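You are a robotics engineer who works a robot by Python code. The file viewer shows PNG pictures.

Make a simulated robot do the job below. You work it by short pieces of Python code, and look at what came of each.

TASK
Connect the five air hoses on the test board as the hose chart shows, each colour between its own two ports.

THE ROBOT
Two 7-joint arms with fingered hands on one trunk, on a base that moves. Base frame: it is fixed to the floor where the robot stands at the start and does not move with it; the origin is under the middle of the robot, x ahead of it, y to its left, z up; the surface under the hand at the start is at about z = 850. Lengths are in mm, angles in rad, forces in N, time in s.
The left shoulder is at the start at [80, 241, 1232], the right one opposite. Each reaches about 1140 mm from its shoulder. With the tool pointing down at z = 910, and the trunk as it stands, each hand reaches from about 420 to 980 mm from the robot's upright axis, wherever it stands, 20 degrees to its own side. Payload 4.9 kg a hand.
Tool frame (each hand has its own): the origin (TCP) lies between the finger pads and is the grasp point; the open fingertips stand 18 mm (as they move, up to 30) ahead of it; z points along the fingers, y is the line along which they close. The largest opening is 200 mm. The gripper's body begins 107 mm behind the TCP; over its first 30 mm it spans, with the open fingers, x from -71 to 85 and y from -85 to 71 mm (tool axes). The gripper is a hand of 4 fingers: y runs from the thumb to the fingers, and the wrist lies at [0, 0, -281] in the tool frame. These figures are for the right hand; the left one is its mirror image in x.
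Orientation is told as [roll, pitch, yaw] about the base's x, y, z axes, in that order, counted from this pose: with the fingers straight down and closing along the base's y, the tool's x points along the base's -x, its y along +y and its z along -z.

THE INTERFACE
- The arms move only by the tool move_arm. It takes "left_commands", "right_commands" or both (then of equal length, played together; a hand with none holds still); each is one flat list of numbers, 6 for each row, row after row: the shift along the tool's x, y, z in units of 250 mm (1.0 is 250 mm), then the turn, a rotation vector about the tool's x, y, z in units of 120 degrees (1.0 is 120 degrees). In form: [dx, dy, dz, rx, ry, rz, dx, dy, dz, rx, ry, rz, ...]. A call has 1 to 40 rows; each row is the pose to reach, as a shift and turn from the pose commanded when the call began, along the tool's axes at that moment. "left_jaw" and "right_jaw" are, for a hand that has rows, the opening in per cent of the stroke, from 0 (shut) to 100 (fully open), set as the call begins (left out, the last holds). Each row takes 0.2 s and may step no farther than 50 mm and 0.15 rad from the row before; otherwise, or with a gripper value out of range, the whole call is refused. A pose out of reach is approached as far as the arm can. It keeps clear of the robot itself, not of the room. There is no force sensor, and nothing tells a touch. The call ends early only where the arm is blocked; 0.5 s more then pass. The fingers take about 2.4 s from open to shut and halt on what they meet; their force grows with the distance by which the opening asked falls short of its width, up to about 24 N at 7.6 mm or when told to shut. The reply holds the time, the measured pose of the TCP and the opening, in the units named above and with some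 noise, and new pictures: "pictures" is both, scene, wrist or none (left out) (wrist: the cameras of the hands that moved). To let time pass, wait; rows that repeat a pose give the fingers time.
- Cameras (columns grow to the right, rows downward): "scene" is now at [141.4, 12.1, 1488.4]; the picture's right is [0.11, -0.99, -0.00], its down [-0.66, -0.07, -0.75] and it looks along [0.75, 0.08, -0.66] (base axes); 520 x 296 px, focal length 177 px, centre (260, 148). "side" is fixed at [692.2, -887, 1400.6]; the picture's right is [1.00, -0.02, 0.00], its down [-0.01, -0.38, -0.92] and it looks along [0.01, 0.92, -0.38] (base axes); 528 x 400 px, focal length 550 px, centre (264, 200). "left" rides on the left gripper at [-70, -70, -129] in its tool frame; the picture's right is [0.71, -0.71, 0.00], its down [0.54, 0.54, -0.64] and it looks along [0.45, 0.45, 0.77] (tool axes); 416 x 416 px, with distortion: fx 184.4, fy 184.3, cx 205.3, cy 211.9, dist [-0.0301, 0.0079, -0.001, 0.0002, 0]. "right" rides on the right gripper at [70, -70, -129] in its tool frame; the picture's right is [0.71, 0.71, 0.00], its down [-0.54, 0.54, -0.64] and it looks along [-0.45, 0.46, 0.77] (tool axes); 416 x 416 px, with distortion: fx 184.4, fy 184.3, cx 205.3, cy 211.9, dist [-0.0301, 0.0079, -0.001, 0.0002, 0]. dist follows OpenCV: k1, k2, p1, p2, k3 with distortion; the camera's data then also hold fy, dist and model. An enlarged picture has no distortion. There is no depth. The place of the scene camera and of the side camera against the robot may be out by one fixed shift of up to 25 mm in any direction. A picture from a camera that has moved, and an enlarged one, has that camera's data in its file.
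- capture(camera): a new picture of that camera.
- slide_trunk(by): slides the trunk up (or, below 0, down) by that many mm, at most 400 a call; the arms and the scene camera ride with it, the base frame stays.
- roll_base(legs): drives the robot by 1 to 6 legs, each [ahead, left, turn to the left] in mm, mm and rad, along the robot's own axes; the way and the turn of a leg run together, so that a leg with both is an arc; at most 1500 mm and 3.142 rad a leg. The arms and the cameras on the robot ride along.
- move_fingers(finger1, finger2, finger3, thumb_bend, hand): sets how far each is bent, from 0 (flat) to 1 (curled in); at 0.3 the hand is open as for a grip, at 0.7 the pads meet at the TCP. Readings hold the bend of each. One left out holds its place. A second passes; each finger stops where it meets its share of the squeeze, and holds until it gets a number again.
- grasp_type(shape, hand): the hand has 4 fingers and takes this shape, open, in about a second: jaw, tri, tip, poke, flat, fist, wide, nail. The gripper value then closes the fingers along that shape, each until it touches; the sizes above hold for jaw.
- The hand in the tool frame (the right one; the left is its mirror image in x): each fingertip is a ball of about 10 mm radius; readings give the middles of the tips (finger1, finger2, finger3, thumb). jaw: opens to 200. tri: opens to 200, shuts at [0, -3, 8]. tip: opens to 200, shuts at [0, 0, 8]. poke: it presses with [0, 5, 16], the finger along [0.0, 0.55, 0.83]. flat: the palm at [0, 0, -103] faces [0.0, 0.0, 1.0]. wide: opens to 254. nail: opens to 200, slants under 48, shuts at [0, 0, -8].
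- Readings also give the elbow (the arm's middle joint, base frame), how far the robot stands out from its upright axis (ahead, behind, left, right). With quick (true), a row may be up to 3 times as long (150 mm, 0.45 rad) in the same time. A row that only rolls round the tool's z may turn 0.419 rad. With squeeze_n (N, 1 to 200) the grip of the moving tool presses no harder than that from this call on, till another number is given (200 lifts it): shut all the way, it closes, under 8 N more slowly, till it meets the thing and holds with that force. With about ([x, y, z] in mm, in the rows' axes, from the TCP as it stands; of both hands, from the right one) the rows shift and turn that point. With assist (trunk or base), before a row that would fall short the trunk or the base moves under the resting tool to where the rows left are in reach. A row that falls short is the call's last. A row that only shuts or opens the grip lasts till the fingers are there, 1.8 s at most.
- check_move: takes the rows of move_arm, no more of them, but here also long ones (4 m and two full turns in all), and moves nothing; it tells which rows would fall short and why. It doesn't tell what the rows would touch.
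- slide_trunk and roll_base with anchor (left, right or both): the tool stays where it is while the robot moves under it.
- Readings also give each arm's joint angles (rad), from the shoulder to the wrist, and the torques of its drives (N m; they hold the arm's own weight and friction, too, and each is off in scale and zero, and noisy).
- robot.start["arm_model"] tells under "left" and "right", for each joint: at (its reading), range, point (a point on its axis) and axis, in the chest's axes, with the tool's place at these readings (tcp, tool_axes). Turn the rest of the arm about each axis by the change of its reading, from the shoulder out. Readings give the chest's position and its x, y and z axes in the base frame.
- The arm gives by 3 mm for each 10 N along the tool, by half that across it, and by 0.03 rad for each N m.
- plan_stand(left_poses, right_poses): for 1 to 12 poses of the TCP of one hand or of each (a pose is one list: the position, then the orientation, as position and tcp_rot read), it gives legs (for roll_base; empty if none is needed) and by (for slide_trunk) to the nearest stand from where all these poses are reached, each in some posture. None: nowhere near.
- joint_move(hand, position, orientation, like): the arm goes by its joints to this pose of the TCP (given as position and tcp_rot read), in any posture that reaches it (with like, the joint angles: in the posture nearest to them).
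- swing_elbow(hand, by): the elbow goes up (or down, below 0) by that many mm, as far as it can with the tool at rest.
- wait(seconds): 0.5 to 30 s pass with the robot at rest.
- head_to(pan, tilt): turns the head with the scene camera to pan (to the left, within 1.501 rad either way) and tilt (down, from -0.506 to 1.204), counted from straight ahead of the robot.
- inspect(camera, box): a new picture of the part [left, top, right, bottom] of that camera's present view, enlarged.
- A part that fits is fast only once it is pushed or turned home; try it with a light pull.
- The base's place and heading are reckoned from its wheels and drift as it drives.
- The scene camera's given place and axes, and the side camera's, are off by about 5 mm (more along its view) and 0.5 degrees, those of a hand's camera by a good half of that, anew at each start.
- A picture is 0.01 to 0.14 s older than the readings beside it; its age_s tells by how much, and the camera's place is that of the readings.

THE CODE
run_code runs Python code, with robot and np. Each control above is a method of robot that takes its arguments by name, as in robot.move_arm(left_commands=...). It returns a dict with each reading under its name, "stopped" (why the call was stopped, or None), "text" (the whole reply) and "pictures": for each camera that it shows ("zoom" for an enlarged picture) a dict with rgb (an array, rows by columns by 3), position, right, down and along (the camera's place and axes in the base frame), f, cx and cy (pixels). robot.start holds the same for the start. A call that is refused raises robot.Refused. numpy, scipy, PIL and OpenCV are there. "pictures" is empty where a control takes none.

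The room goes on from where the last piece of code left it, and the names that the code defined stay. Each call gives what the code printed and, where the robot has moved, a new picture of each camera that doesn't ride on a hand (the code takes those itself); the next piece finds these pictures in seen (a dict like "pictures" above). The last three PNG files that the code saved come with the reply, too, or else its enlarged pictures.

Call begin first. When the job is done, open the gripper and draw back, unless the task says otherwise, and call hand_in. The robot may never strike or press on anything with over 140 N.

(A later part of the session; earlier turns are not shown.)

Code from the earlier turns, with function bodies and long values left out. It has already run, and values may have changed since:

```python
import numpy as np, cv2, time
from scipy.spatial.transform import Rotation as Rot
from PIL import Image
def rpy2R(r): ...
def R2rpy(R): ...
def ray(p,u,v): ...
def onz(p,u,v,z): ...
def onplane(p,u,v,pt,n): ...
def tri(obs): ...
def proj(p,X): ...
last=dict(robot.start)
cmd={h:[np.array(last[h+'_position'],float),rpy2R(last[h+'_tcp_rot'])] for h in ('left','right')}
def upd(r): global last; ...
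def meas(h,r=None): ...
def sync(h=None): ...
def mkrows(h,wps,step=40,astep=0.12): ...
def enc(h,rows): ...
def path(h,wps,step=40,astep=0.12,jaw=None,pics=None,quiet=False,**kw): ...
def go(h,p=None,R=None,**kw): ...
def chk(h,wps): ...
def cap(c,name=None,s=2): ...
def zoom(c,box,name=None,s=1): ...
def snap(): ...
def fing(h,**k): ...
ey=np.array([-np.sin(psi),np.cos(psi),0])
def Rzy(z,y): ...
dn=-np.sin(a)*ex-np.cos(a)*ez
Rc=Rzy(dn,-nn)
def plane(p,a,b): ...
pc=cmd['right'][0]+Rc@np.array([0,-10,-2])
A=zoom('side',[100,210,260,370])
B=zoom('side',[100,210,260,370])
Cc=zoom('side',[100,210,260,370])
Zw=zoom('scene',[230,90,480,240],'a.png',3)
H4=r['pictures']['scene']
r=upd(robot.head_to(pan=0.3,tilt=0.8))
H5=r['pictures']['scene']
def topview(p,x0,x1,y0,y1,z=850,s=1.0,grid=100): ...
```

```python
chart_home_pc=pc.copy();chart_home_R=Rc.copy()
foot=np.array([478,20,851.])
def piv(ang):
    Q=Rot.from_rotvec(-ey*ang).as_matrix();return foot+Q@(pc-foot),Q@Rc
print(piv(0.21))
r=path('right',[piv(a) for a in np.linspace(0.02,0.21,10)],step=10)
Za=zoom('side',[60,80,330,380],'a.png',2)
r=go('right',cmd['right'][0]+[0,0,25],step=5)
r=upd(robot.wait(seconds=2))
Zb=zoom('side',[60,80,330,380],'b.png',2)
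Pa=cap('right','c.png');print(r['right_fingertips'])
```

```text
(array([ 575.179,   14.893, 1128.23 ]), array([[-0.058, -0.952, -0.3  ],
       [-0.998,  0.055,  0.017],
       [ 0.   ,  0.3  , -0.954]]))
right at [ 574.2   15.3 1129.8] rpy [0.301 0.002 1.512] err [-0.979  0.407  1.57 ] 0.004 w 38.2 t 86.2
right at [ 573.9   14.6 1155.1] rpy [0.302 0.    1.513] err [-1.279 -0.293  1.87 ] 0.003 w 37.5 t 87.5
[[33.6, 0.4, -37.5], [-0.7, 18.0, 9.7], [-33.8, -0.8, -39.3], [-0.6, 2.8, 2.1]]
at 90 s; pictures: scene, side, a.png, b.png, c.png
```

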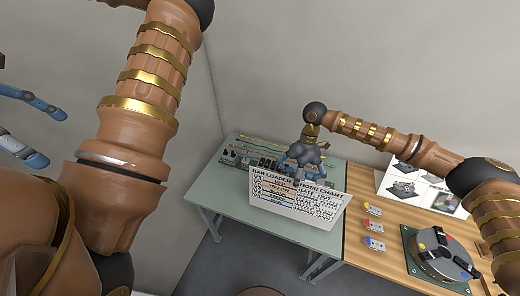

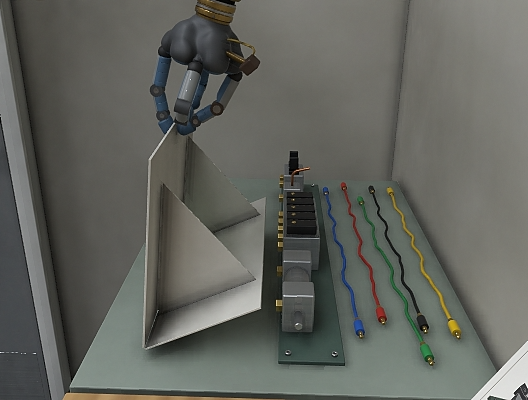

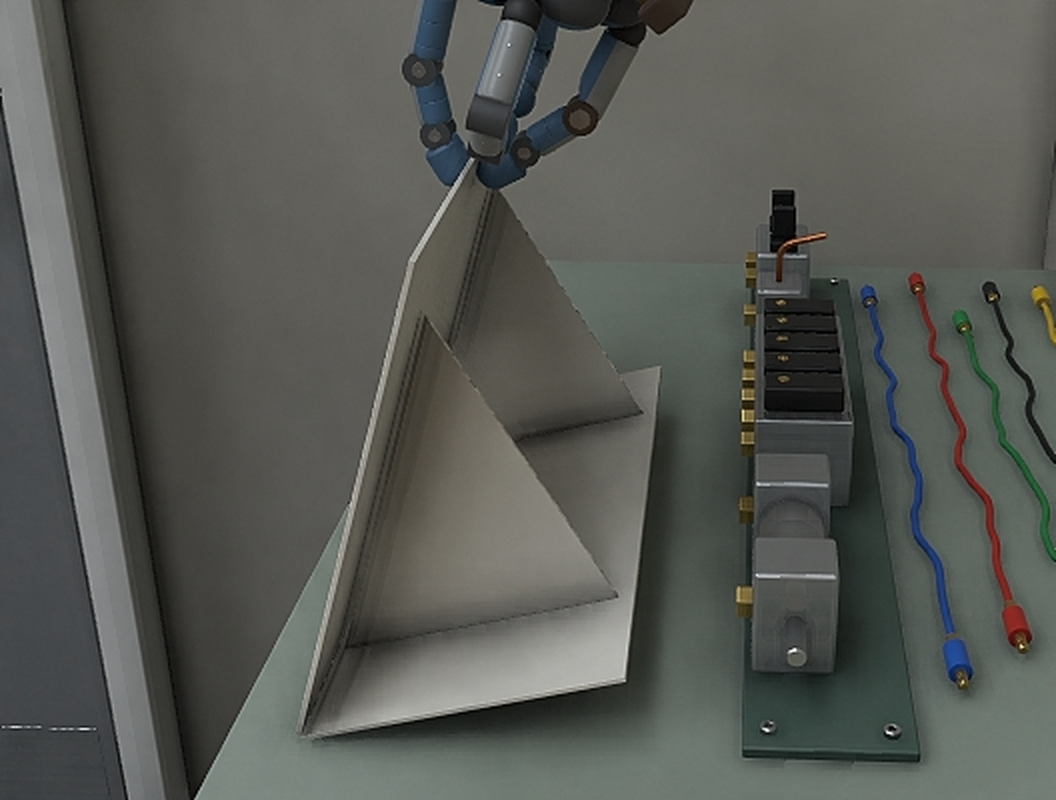

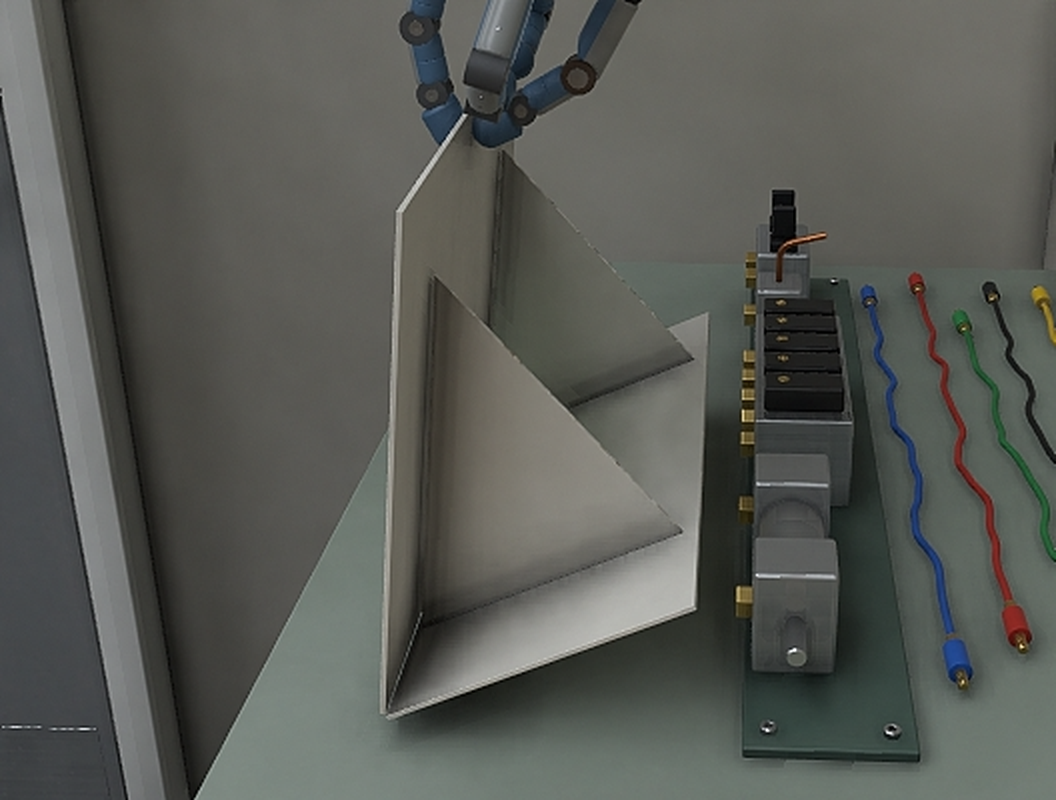

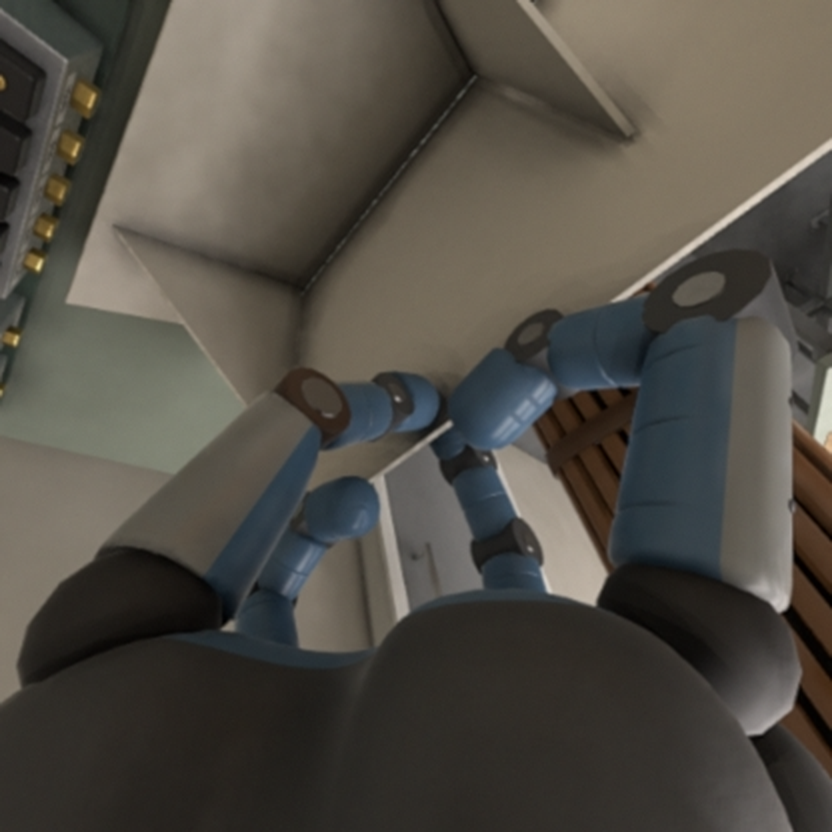

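```python
r=go('right',cmd['right'][0]+[-20,0,8],step=4)
r=upd(robot.wait(seconds=3))
ims=[];ims2=[]
for i in range(3):
    ims.append(zoom('side',[110,290,200,370])['rgb']);ims2.append(zoom('right',[180,170,250,240])['rgb']);print(r['clock'],r['right_fingertips'],r['right_position'])
    if i<2:r=upd(robot.wait(seconds=30))
Image.fromarray(np.hstack(ims)).save('a.png');Image.fromarray(np.hstack(ims2)).save('b.png')
```

```text
right at [ 555.7   14.8 1162.6] rpy [0.302 0.002 1.513] err [ 0.521 -0.093  1.37 ] 0.004 w 37.4 t 91.0
94.0 [[33.6, 0.4, -37.5], [-0.7, 18.0, 9.7], [-33.8, -0.8, -39.3], [-0.6, 2.8, 2.1]] [555.9, 14.8, 1162.5]
124.0 [[33.6, 0.4, -37.5], [-0.7, 18.0, 9.7], [-33.8, -0.8, -39.3], [-0.4, 3.1, 1.3]] [555.9, 14.8, 1162.5]
154.0 [[33.6, 0.4, -37.5], [-0.7, 18.0, 9.7], [-33.8, -0.8, -39.3], [-0.4, 3.1, 1.3]] [555.9, 14.8, 1162.5]
at 154 s; pictures: scene, side, a.png, b.png
```

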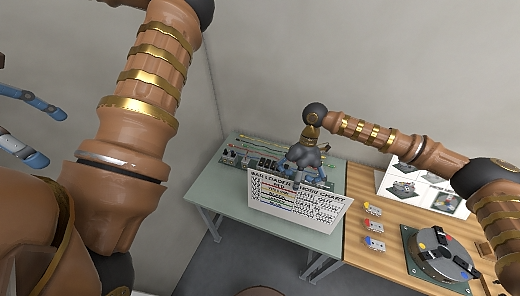

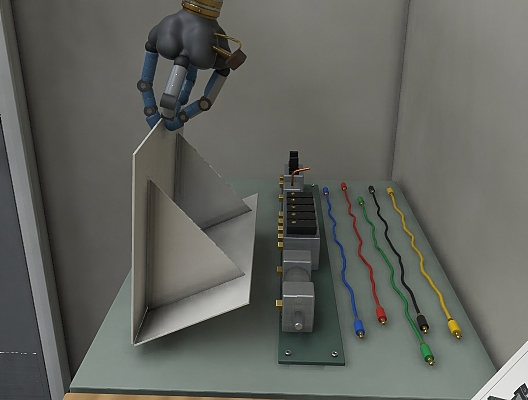

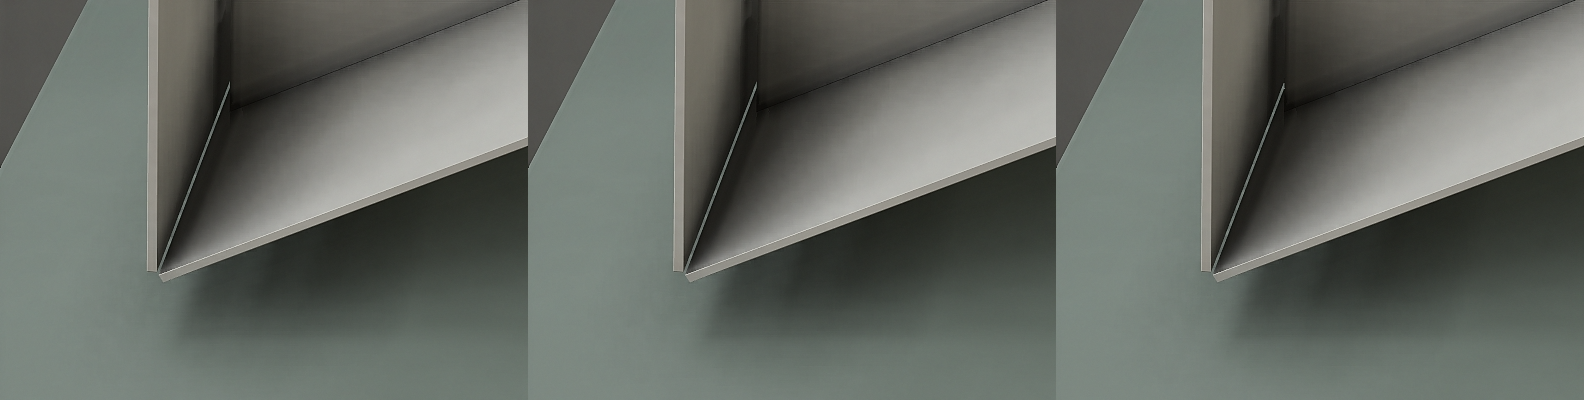

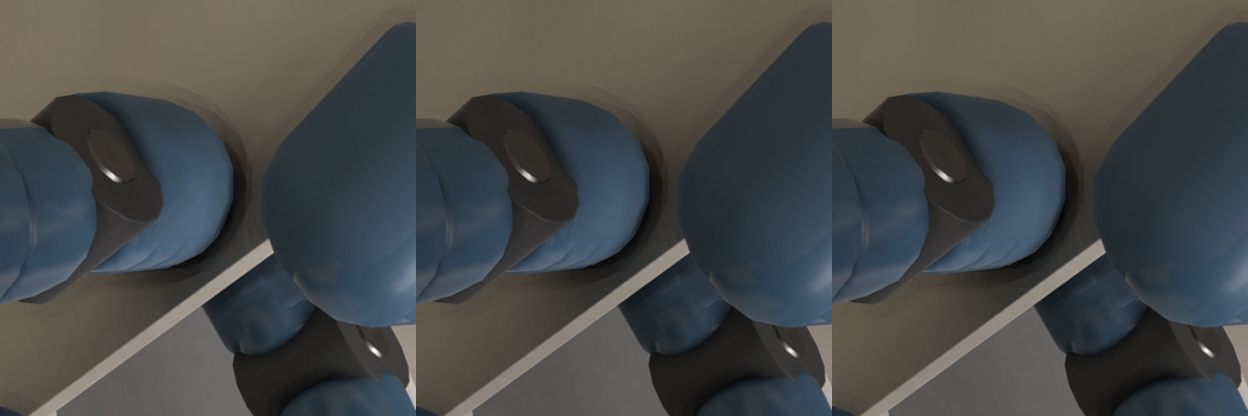

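```python
chart_hang=[cmd['right'][0].copy(),cmd['right'][1].copy()]
Rh=chart_hang[1]
def Rz(a): return Rot.from_rotvec([0,0,a]).as_matrix()
chart_way=[([545,10,1250],Rh),([545,-60,1380],Rh),([500,-350,1400],Rz(-0.55)@Rh),([330,-600,1400],Rz(-1.05)@Rh),([40,-720,1400],Rz(-1.55)@Rh)]
chk('right',chart_way)
r=path('right',chart_way[:2],step=12,astep=0.03)
r=path('right',chart_way[2:],step=18,astep=0.035)
print(r['right_joint angles'],r['right_elbow'],r['stands out'])
p=cap('right','a.png')
r=upd(robot.head_to(pan=0.1,tilt=0.85))
```

```text
right hand would fall short: row 4, 5 (row 4: joint 1, 6 at its end (1 is at the shoulder); short by 17.0 mm and 0.035 rad; another posture of the arm reaches the last pose; with assist the robot looks for a place from which the rows are in reach)
right fingertips at the last pose, as now bent (base frame): [[5.0, -731.0, 1435.0], [40.0, -701.0, 1394.0], [73.0, -734.0, 1436.0], [39.0, -718.0, 1398.0]]
right at [ 543.3  -61.2 1381.1] rpy [0.302 0.    1.513] err [-1.7 -1.2  1.1] 0.003 w 37.3 t 158.8
short [105.167  51.     -0.4  ] 0.1949239640277627 clock: 166.7
left_position: [210.2, 588.6, 1528.0]
left_tcp_rot: [0.001, 0.003, 0.001]
left_gripper_width: 200.2
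left_shape: jaw
left_bend: [0.3, 0.3, 0.3, 0.3]
left_fingertips: [[-109.4, -0.6, 8.5], [0.1, 110.2, 8.2], [109.6, -0.7, 7.7], [-0.2, -110.1, 8.2]]
left_joint angles: [0.038, 1.969, 1.044, 2.203, -2.204, -1.717, -0.827]
left_joint torques: [2.38, 23.11, -9.98, -7.02, 0.08, 0.18, 0.01]
left_elbow: [484.8, 291.8, 1723.6]
right_position: [338.5, -589.0, 1399.6]
right_tcp_rot: [0.303, 0.004, 0.491]
right_gripper_width: 37.0
right_shape: fingers
right_bend: [0.75, 0.66, 0.75, 0.8]
right_f
right at [ 338.5 -589.  1399.6] rpy [0.303 0.004 0.491] err [105.167  51.     -0.4  ] 0.195 w 37.0 t 166.7
[1.866, 1.518, -1.208, 2.012, 1.997, -2.004, -1.784] [-15.5, -680.5, 1524.9] [577.0, 300.0, 710.0, 763.0]
at 168 s; pictures: scene, side, a.png
```

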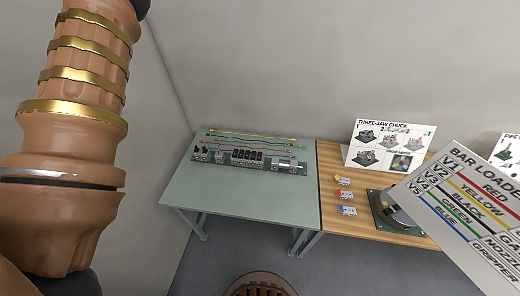

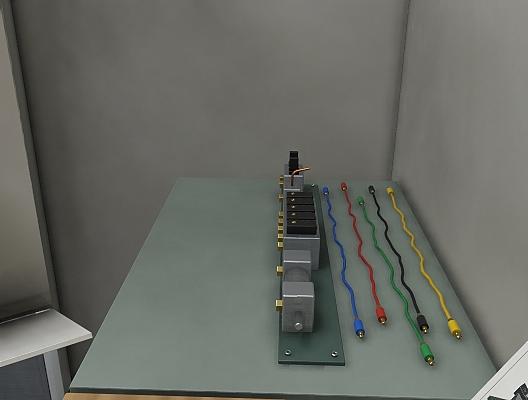

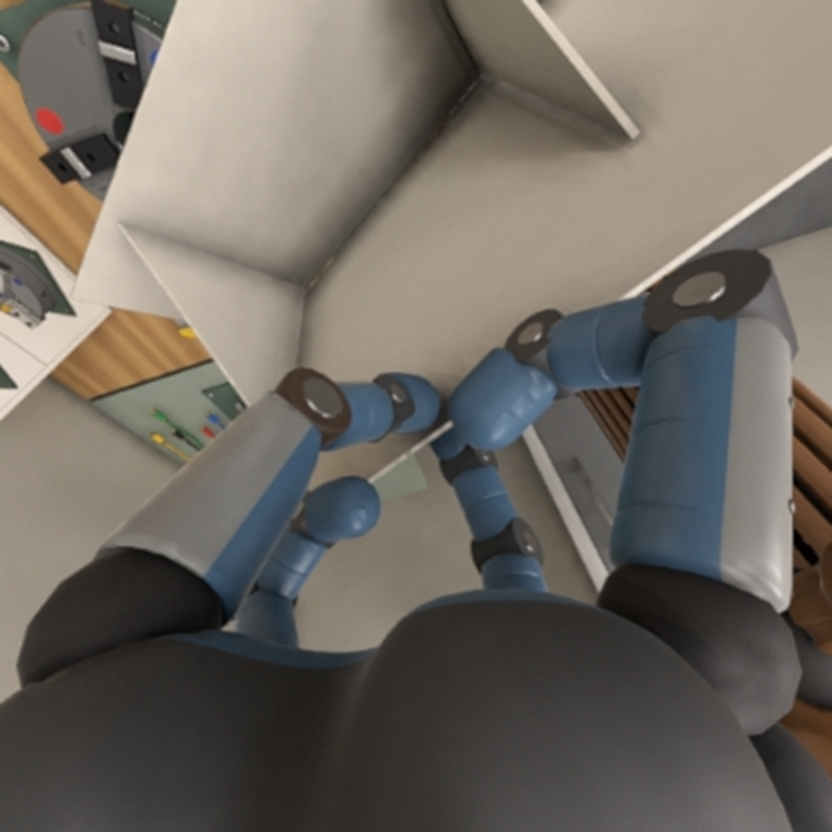

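```python
AM=robot.start['arm_model']
def fk(h,q,chest=None,cax=None):
    m=AM[h];Rr=np.eye(3);t=np.zeros(3);pts=[]
    for i in range(7):
        a=np.array(m['axis'][i]);a=a/np.linalg.norm(a);p_=np.array(m['point'][i])
        pts.append(Rr@p_+t)
        Q=Rot.from_rotvec(a*(q[i]-m['at'][i])).as_matrix()
        t=Rr@(p_-Q@p_)+t;Rr=Rr@Q
    P=Rr@np.array(m['tcp'])+t;Rt=Rr@np.array(m['tool_axes']).T
    c=np.array(last['chest position']) if chest is None else np.array(chest,float)
    Ac=np.array(last['chest axes']).T if cax is None else cax
    return Ac@P+c,Ac@Rt,[Ac@x+c for x in pts]
from scipy.optimize import least_squares
def ik(h,P,R,q0,chest=None,cax=None,w=0.5):
    rg=np.array(AM[h]['range']);q0=np.clip(q0,rg[:,0]+0.02,rg[:,1]-0.02)
    def f(q):
        p_,R_,_=fk(h,q,chest,cax);return np.r_[p_-P,300*Rot.from_matrix(R_.T@R).as_rotvec(),w*(q-q0)]
    s=least_squares(f,q0,bounds=(rg[:,0]+0.01,rg[:,1]-0.01));return s.x,np.linalg.norm(s.fun[:6])
for h in('left','right'):
    a,b,c=fk(h,last[h+'_joint angles']);print(a,last[h+'_position'],R2rpy(b),c[3],last[h+'_elbow'])
Rr=cmd['right'][1]
wps=[([330,-800,1420],Rz(-0.2)@Rr),([130,-1000,1440],Rz(-0.5)@Rr)]
chk('right',wps)
```

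```text
[ 205.577  588.315 1528.712] [210.2, 588.1, 1528.2] [ 0.002 -0.004  0.   ] [ 480.197  289.385 1725.532] [484.8, 291.8, 1723.6]
[ 333.307 -588.496 1399.995] [338.6, -589.1, 1399.6] [ 0.303 -0.001  0.492] [ -15.078 -682.444 1521.484] [-15.5, -680.5, 1524.9]
right hand would fall short: row 1, 2 (row 1: joint 1, 6 at its end (1 is at the shoulder); short by 202.0 mm and 0.192 rad; another posture of the arm reaches the last pose; with assist the robot looks for a place from which the rows are in reach)
right fingertips at the last pose, as now bent (base frame): [[96.0, -1010.0, 1474.0], [130.0, -977.0, 1434.0], [164.0, -1011.0, 1475.0], [130.0, -995.0, 1437.0]]
at 168 s; pictures: scene, side
```

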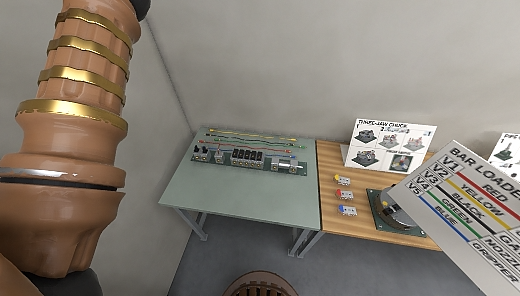

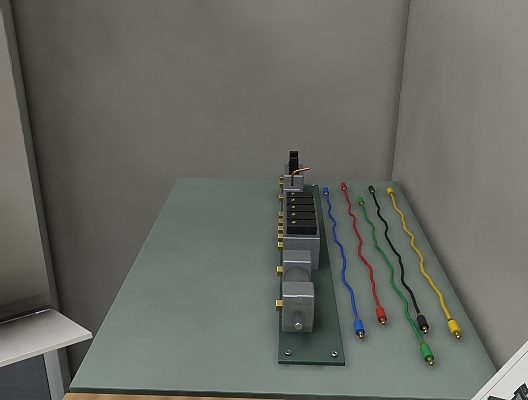

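```python
r=upd(robot.head_to(pan=-1.5,tilt=0.0));Ha=r['pictures']['scene'];Image.fromarray(Ha['rgb']).resize((1040,592),Image.LANCZOS).save('a.png')
print(Ha['position'],H4['position'])
r=upd(robot.head_to(pan=0.1,tilt=1.2));Hb=r['pictures']['scene'];Image.fromarray(Hb['rgb']).resize((1040,592),Image.LANCZOS).save('b.png')
p=cap('left','c.png')
```

```text
[  43.1 -121.1 1873. ] [  46.  -104.5 1790.9]
at 172 s; pictures: scene, side, a.png, b.png, c.png
```

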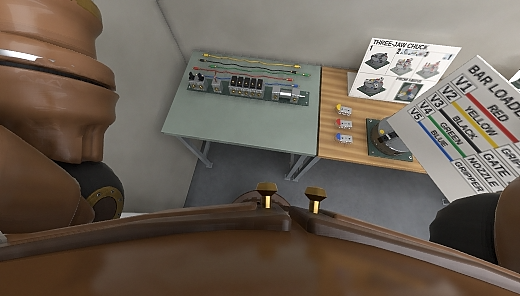

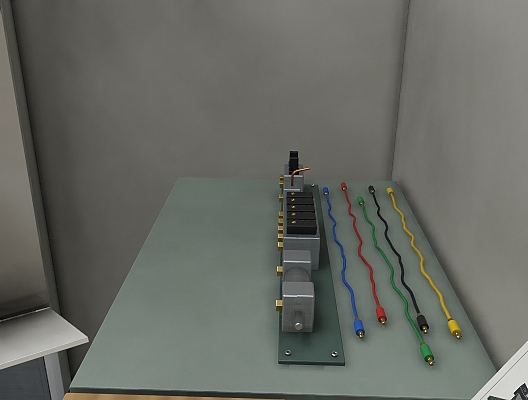

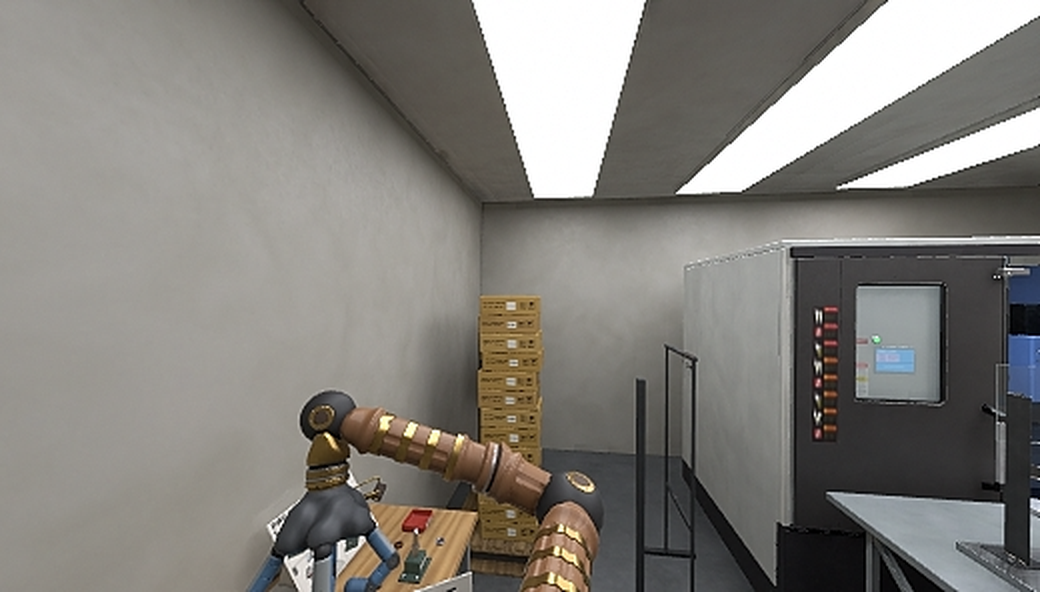

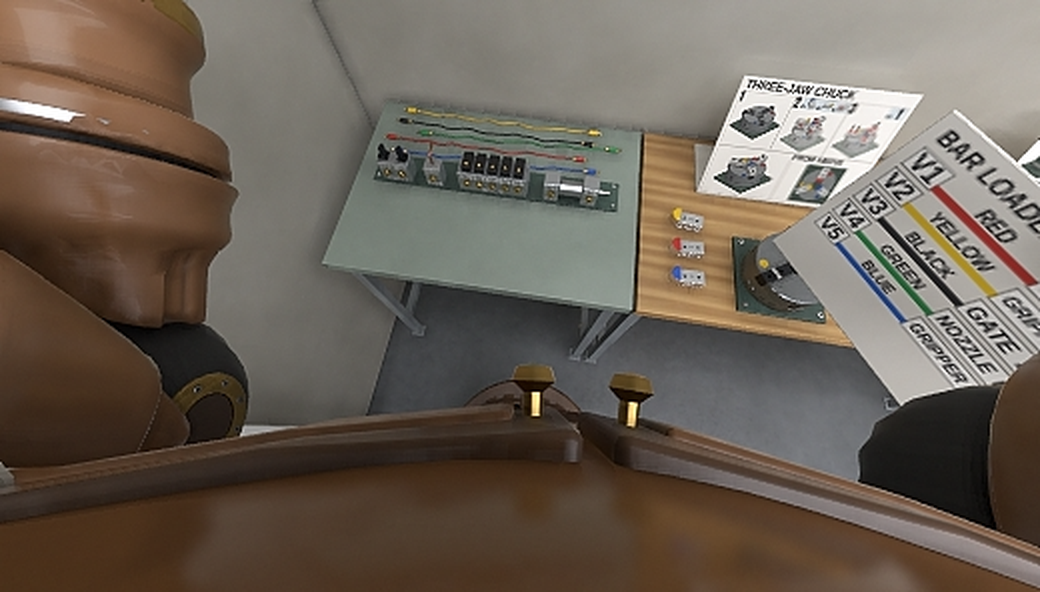

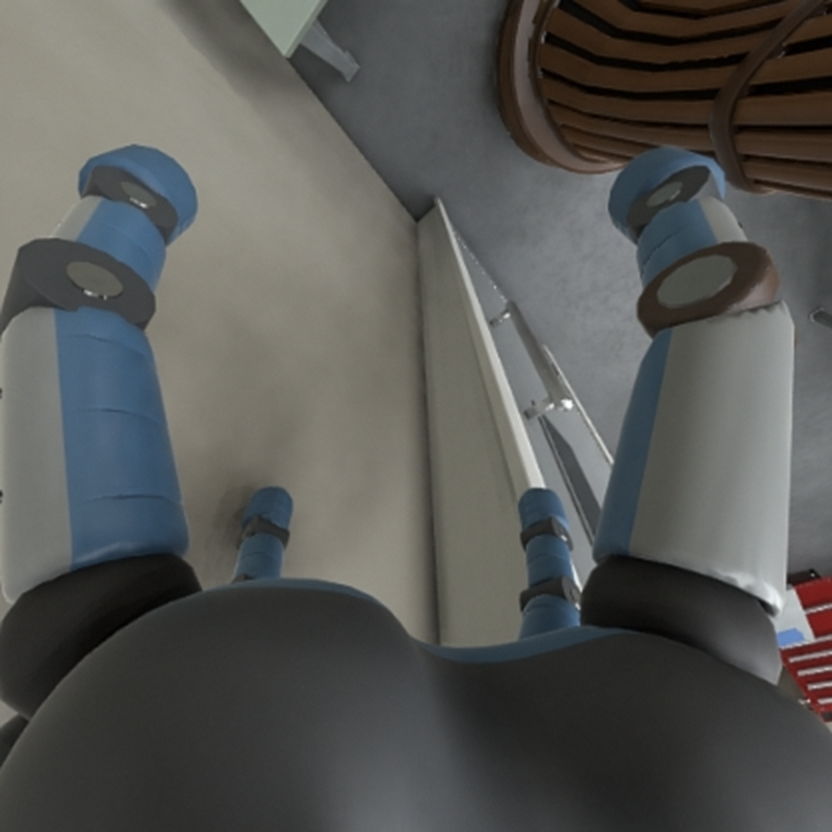

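```python
r=upd(robot.head_to(pan=0.6,tilt=0.85))
r=upd(robot.roll_base(legs=[[0,0,-0.12]]));sync();print(r['robot x, y, heading'],r['clock'])
a1=cap('right')['rgb']
r=upd(robot.roll_base(legs=[[0,0,-0.2],[0,0,-0.2]]));sync();print(r['robot x, y, heading'],r['clock'])
a2=cap('right')['rgb']
r=upd(robot.roll_base(legs=[[87,50,0]]));sync();print(r['text'])
a3=cap('right')['rgb']
Image.fromarray(np.hstack([a1,a2,a3])).save('a.png')
```

```text
[1.1, -0.6, -0.119] 174.9
[1.0, 2.5, -0.522] 177.4
clock: 179.2
left_position: [581.6, 405.6, 1526.9]
left_tcp_rot: [0.0, 0.005, -0.521]
left_gripper_width: 200.2
left_shape: jaw
left_bend: [0.3, 0.3, 0.3, 0.3]
left_fingertips: [[-109.4, -0.6, 8.5], [0.1, 110.2, 8.2], [109.6, -0.7, 7.7], [-0.2, -110.1, 8.2]]
left_joint angles: [0.04, 1.969, 1.044, 2.203, -2.206, -1.716, -0.829]
left_joint torques: [2.91, 23.32, -10.02, -6.74, 0.12, 0.25, 0.08]
left_elbow: [665.0, 14.1, 1728.3]
right_position: [107.5, -679.2, 1400.4]
right_tcp_rot: [0.308, 0.001, -0.026]
right_gripper_width: 35.7
right_shape: fingers
right_bend: [0.75, 0.65, 0.75, 0.81]
right_fingertips: [[33.6, 0.4, -37.5], [-1.7, 21.4, 11.1], [-33.8, -0.8, -39.3], [0.4, 6.4, -0.9]]
right_joint angles: [1.868, 1.515, -1.206, 2.014, 2.0, -2.004, -1.785]
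right_joint torques: [-2.84, 28.5, 16.2, 1.3, 0.74, -0.18, 0.27]
right_elbow: [-245.9, -583.3, 1525.1]
trunk travel left (down, up): [-550.0, 290.0]
robot x, y, heading: [101.9, 1.0, -0.521]
stands out: [581.0, 300.0, 711.0, 761.0]
chest position: [109.0, -5.8, 1531.7]
chest axes: [[0.8684, -0.4959, -0.0051], [0.4959, 0.8684, 0.0004], [0.0042, -0.0029, 1.0]]
head pan, tilt: [0.599, 0.85]
at 179 s; pictures: scene, side, a.png
```

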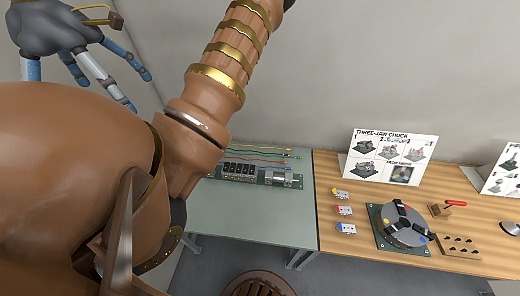

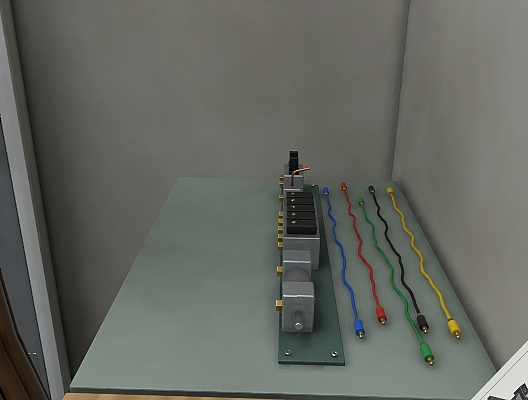

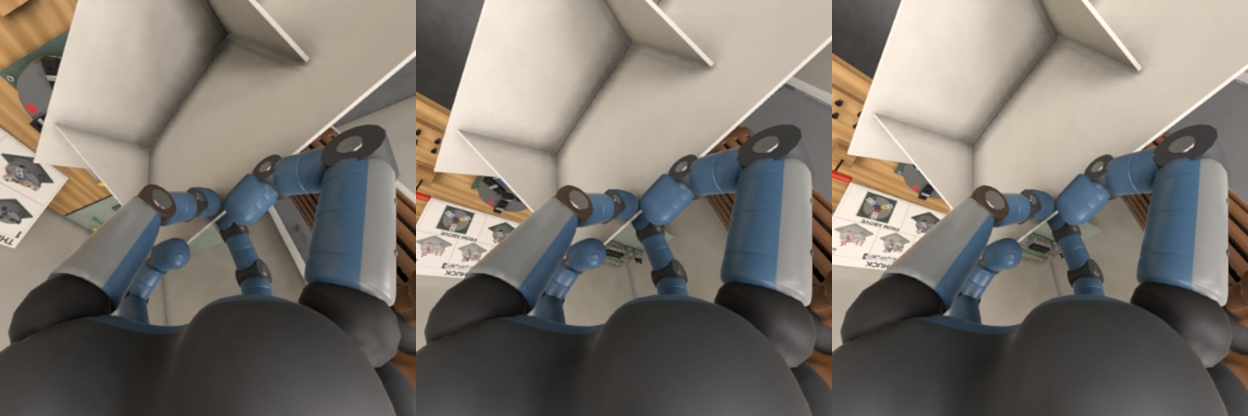

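```python
z1=zoom('right',[180,170,250,240])['rgb']
r=upd(robot.wait(seconds=10));print(r['right_fingertips'],r['right_bend'])
z2=zoom('right',[180,170,250,240])['rgb']
Image.fromarray(np.hstack([ims2[0],z1,z2])).save('a.png')
r=upd(robot.head_to(pan=-1.0,tilt=0.55));Hc=r['pictures']['scene']
uv=proj(Hc,meas('right')[0])[0];print(uv)
Zc=zoom('scene',[uv[0]-50,uv[1]-40,uv[0]+50,uv[1]+20],'b.png',2)
```

```text
[[33.6, 0.4, -37.5], [-0.1, 21.6, 11.3], [-33.8, -0.8, -39.3], [-0.6, 7.2, -1.5]] [0.75, 0.64, 0.75, 0.82]
[275.406 164.219]
at 191 s; pictures: scene, side, a.png, b.png
```

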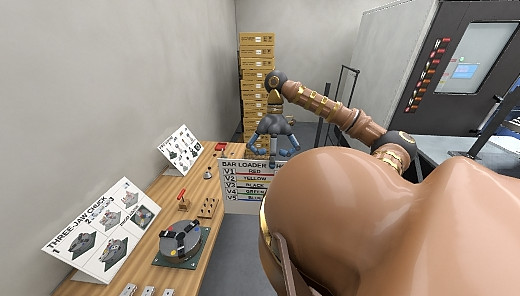

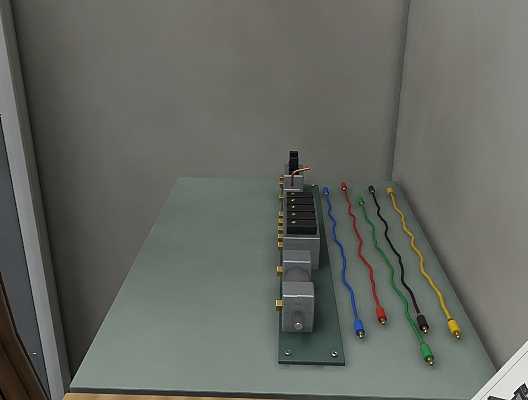

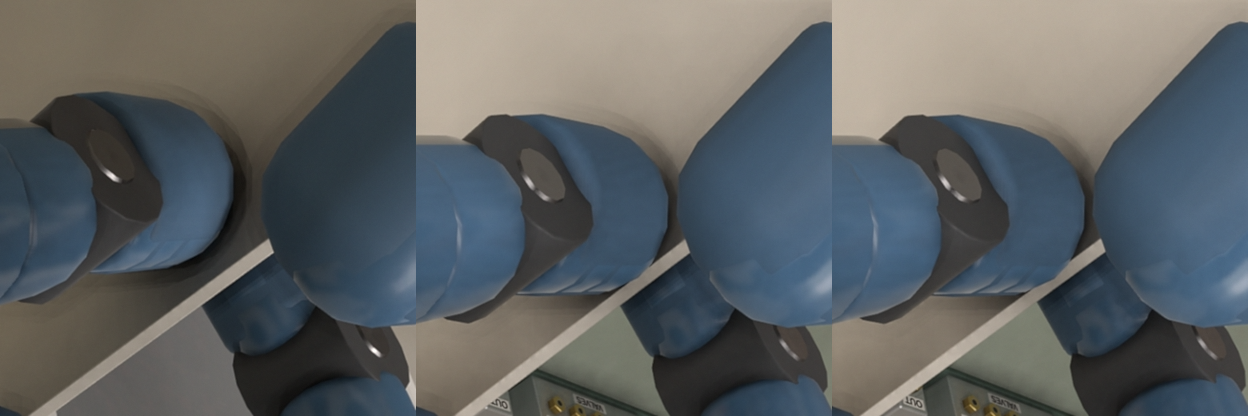

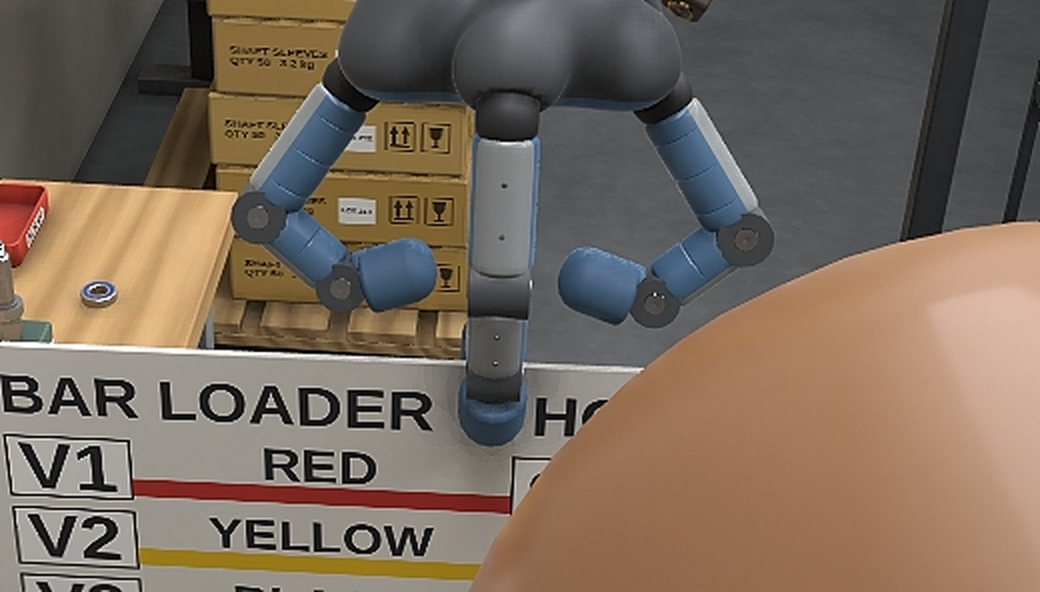

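```python
r=upd(robot.head_to(pan=0.3,tilt=0.85));sync()
wps=[([420,-520,1375],Rz(-1.0)@Rh),([540,-280,1270],Rz(-0.45)@Rh),([555,-20,1190],Rh)]
c=chk('right',wps)
if 'every row is in reach' in c['text']:
    r=path('right',wps,step=15,astep=0.03)
    print(r['right_fingertips'],r['right_joint angles'])
```

```text
every row is in reach
right fingertips at the last pose, as now bent (base frame): [[567.0, -56.0, 1225.0], [534.0, -20.0, 1184.0], [571.0, 12.0, 1225.0], [551.0, -21.0, 1192.0]]
right at [ 558.3  -20.5 1188.4] rpy [0.303 0.005 1.513] err [ 3.3 -0.5 -1.6] 0.005 w 35.5 t 207.4
[[33.6, 0.4, -37.5], [-0.1, 21.6, 11.3], [-33.8, -0.8, -39.3], [-0.6, 7.2, -1.5]] [-0.077, 1.508, -1.684, 1.7, 1.782, -1.548, -1.836]
at 207 s; pictures: scene, side
```

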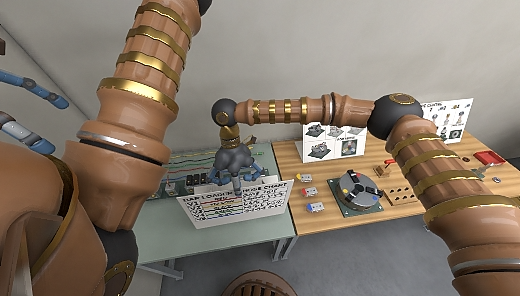

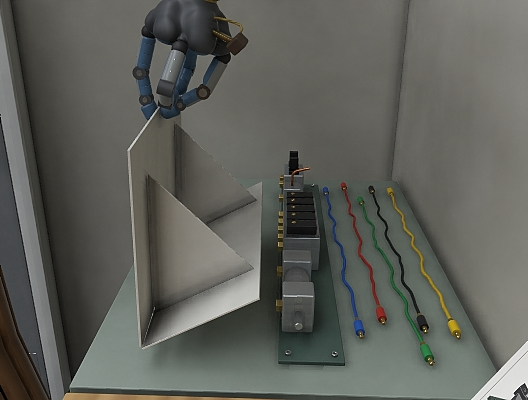

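```python
r=path('right',[([500,-20,1170],Rh),([500,-20,1146],Rh)],step=6)
r=upd(robot.wait(seconds=1))
Za=zoom('side',[60,80,330,380],'a.png',2)
```

```text
right at [ 502.4  -20.3 1144.4] rpy [0.308 0.002 1.512] err [ 2.4 -0.3 -1.6] 0.004 w 35.5 t 210.6
at 212 s; pictures: scene, side, a.png
```

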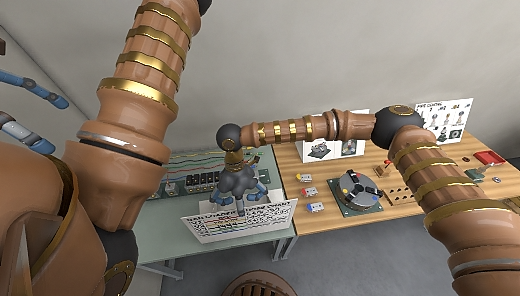

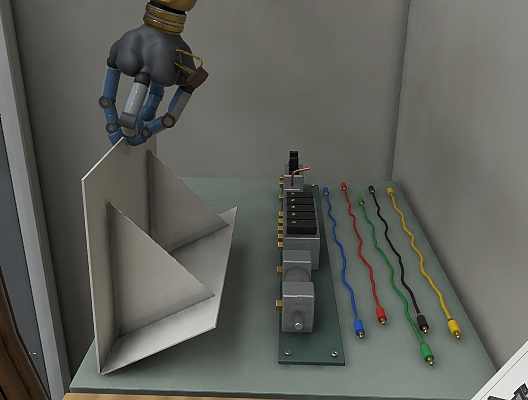

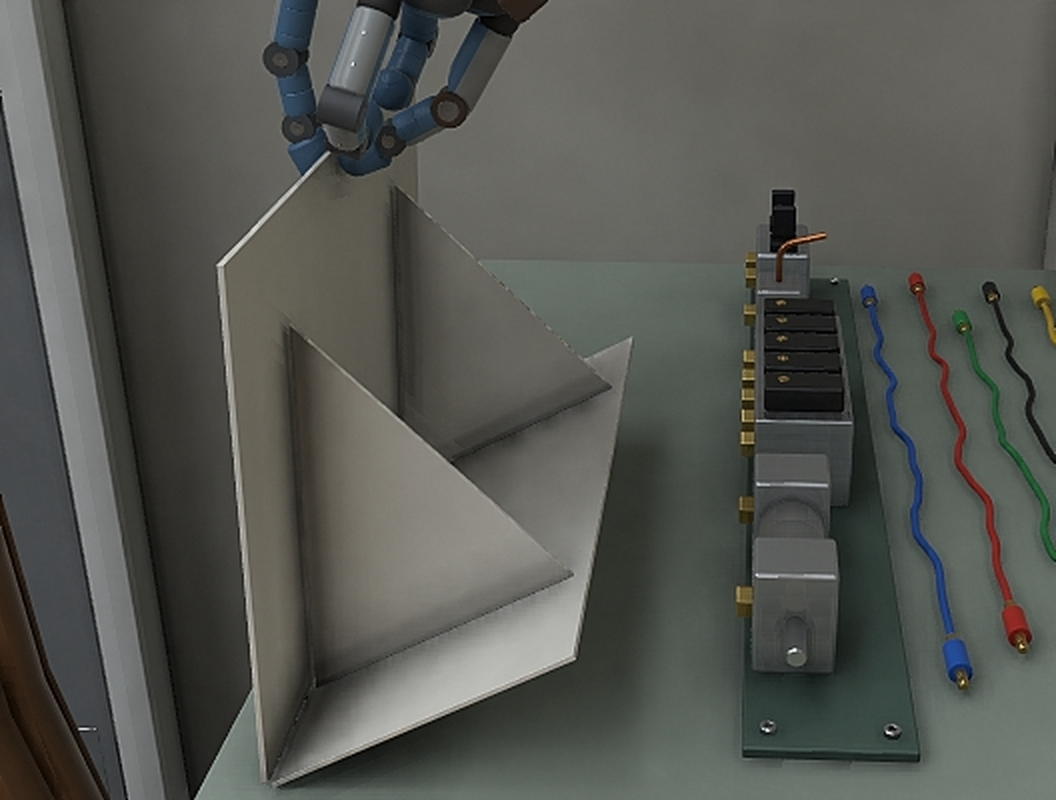

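```python
ft=np.array([472,-18,851.]);p0=np.array([500,-20,1144.])
wps=[]
for f in np.linspace(0,1,16):
    Q=Rot.from_rotvec(ey*0.45*f).as_matrix();wps.append((ft+Q@(p0-ft),Rot.from_rotvec(ey*0.21*f).as_matrix()@Rh))
print(wps[-1][0])
r=path('right',wps[:8],step=5)
Za=zoom('side',[60,80,330,380],'a.png',2)
r=path('right',wps[8:],step=5)
Za=zoom('side',[60,80,330,380],'b.png',2)
```

```text
[ 624.441  -27.226 1102.622]
right at [ 563.6  -24.8 1133.4] rpy [ 0.411 -0.002  1.508] err [ 3.24  -1.295  1.688] 0.01 w 35.2 t 214.9
right at [ 627.   -29.1 1103.4] rpy [0.525 0.004 1.515] err [ 2.559 -1.874  0.778] 0.011 w 36.1 t 218.5
at 219 s; pictures: scene, side, a.png, b.png
```

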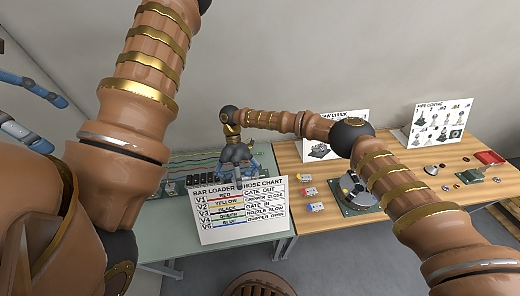

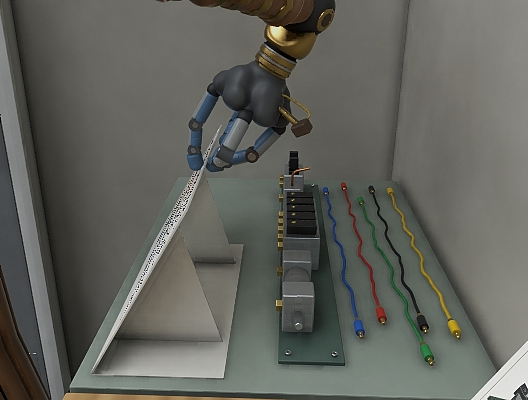

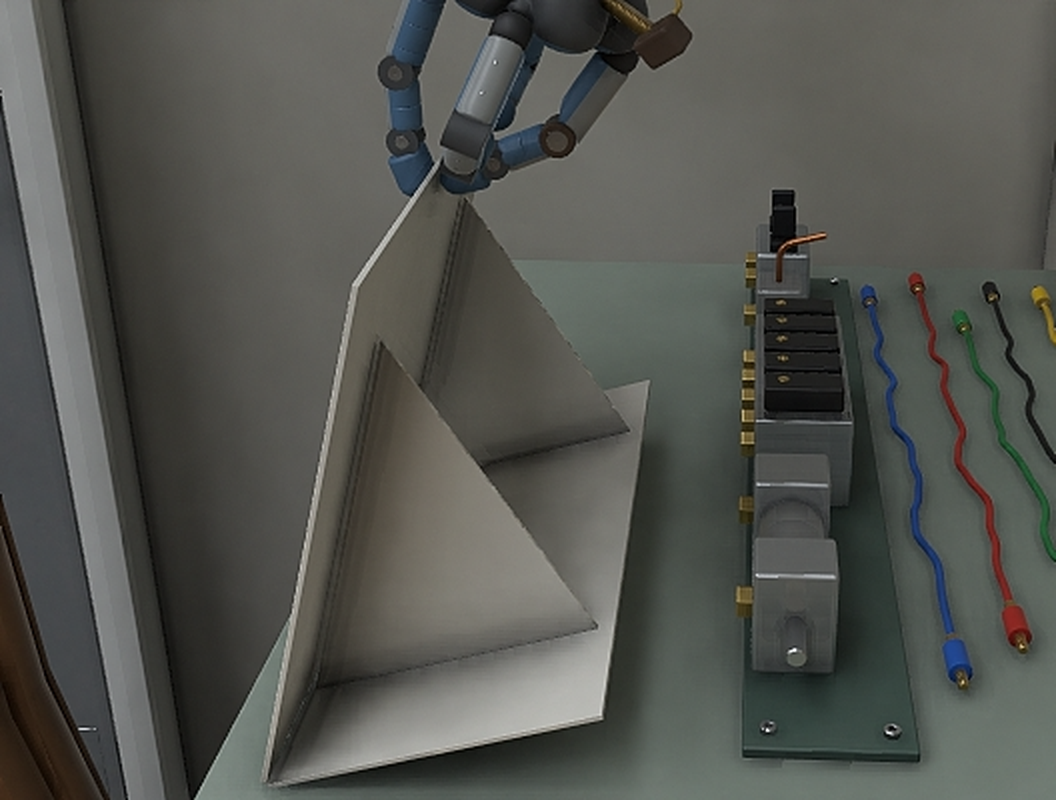

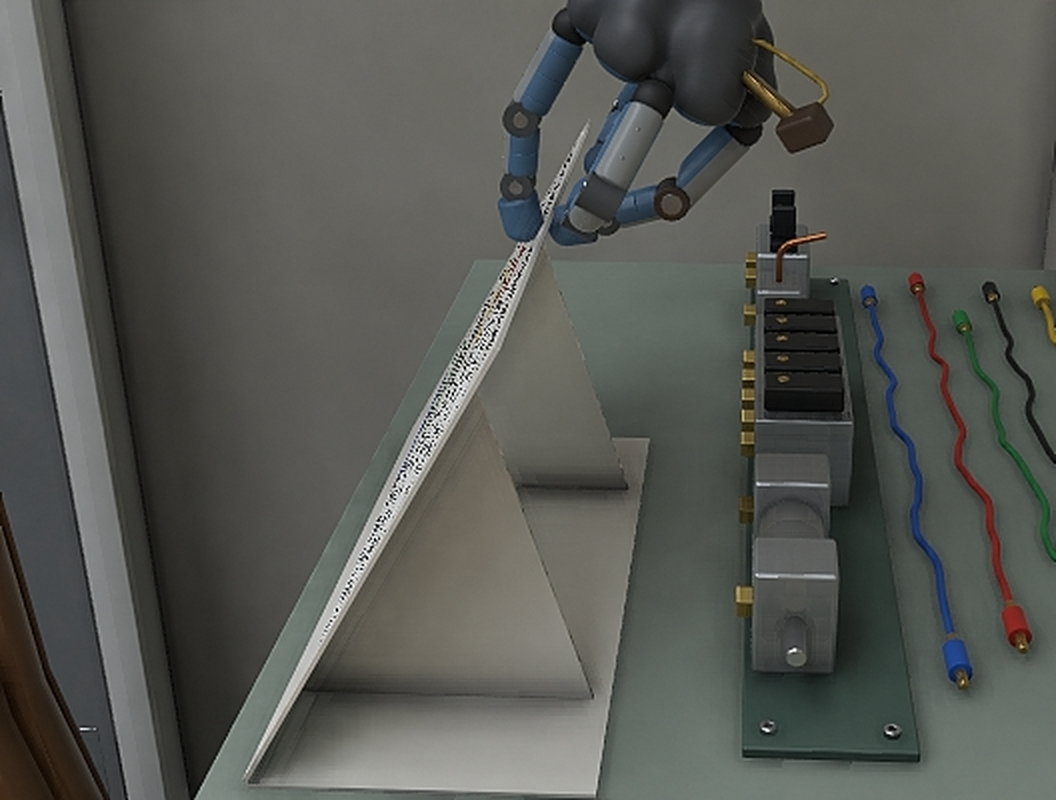

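```python
fing('right',finger2=0.55,thumb_bend=0.58)
r=upd(robot.wait(seconds=1));print(r['right_fingertips'])
pa=cap('right','a.png')
Rk=cmd['right'][1]
r=go('right',cmd['right'][0]-dn*80,step=15)
pb=cap('right','b.png')
r=upd(robot.grasp_type(shape='jaw',hand='right'))
```

```text
{'finger2': 0.55, 'thumb_bend': 0.58} [[33.6, 0.4, -37.5], [0.2, 40.0, 9.5], [-33.8, -0.8, -39.3], [0.0, -34.2, 10.0]] [0.75, 0.58, 0.75, 0.62] 52.9
[[33.6, 0.4, -37.5], [-0.7, 45.9, 7.9], [-33.8, -0.8, -39.3], [-0.1, -39.6, 5.8]]
right at [ 667.3  -31.1 1171.4] rpy [0.518 0.006 1.515] err [ 3.531 -1.591 -0.85 ] 0.007 w 53.6 t 222.8
at 224 s; pictures: scene, side, a.png, b.png
```

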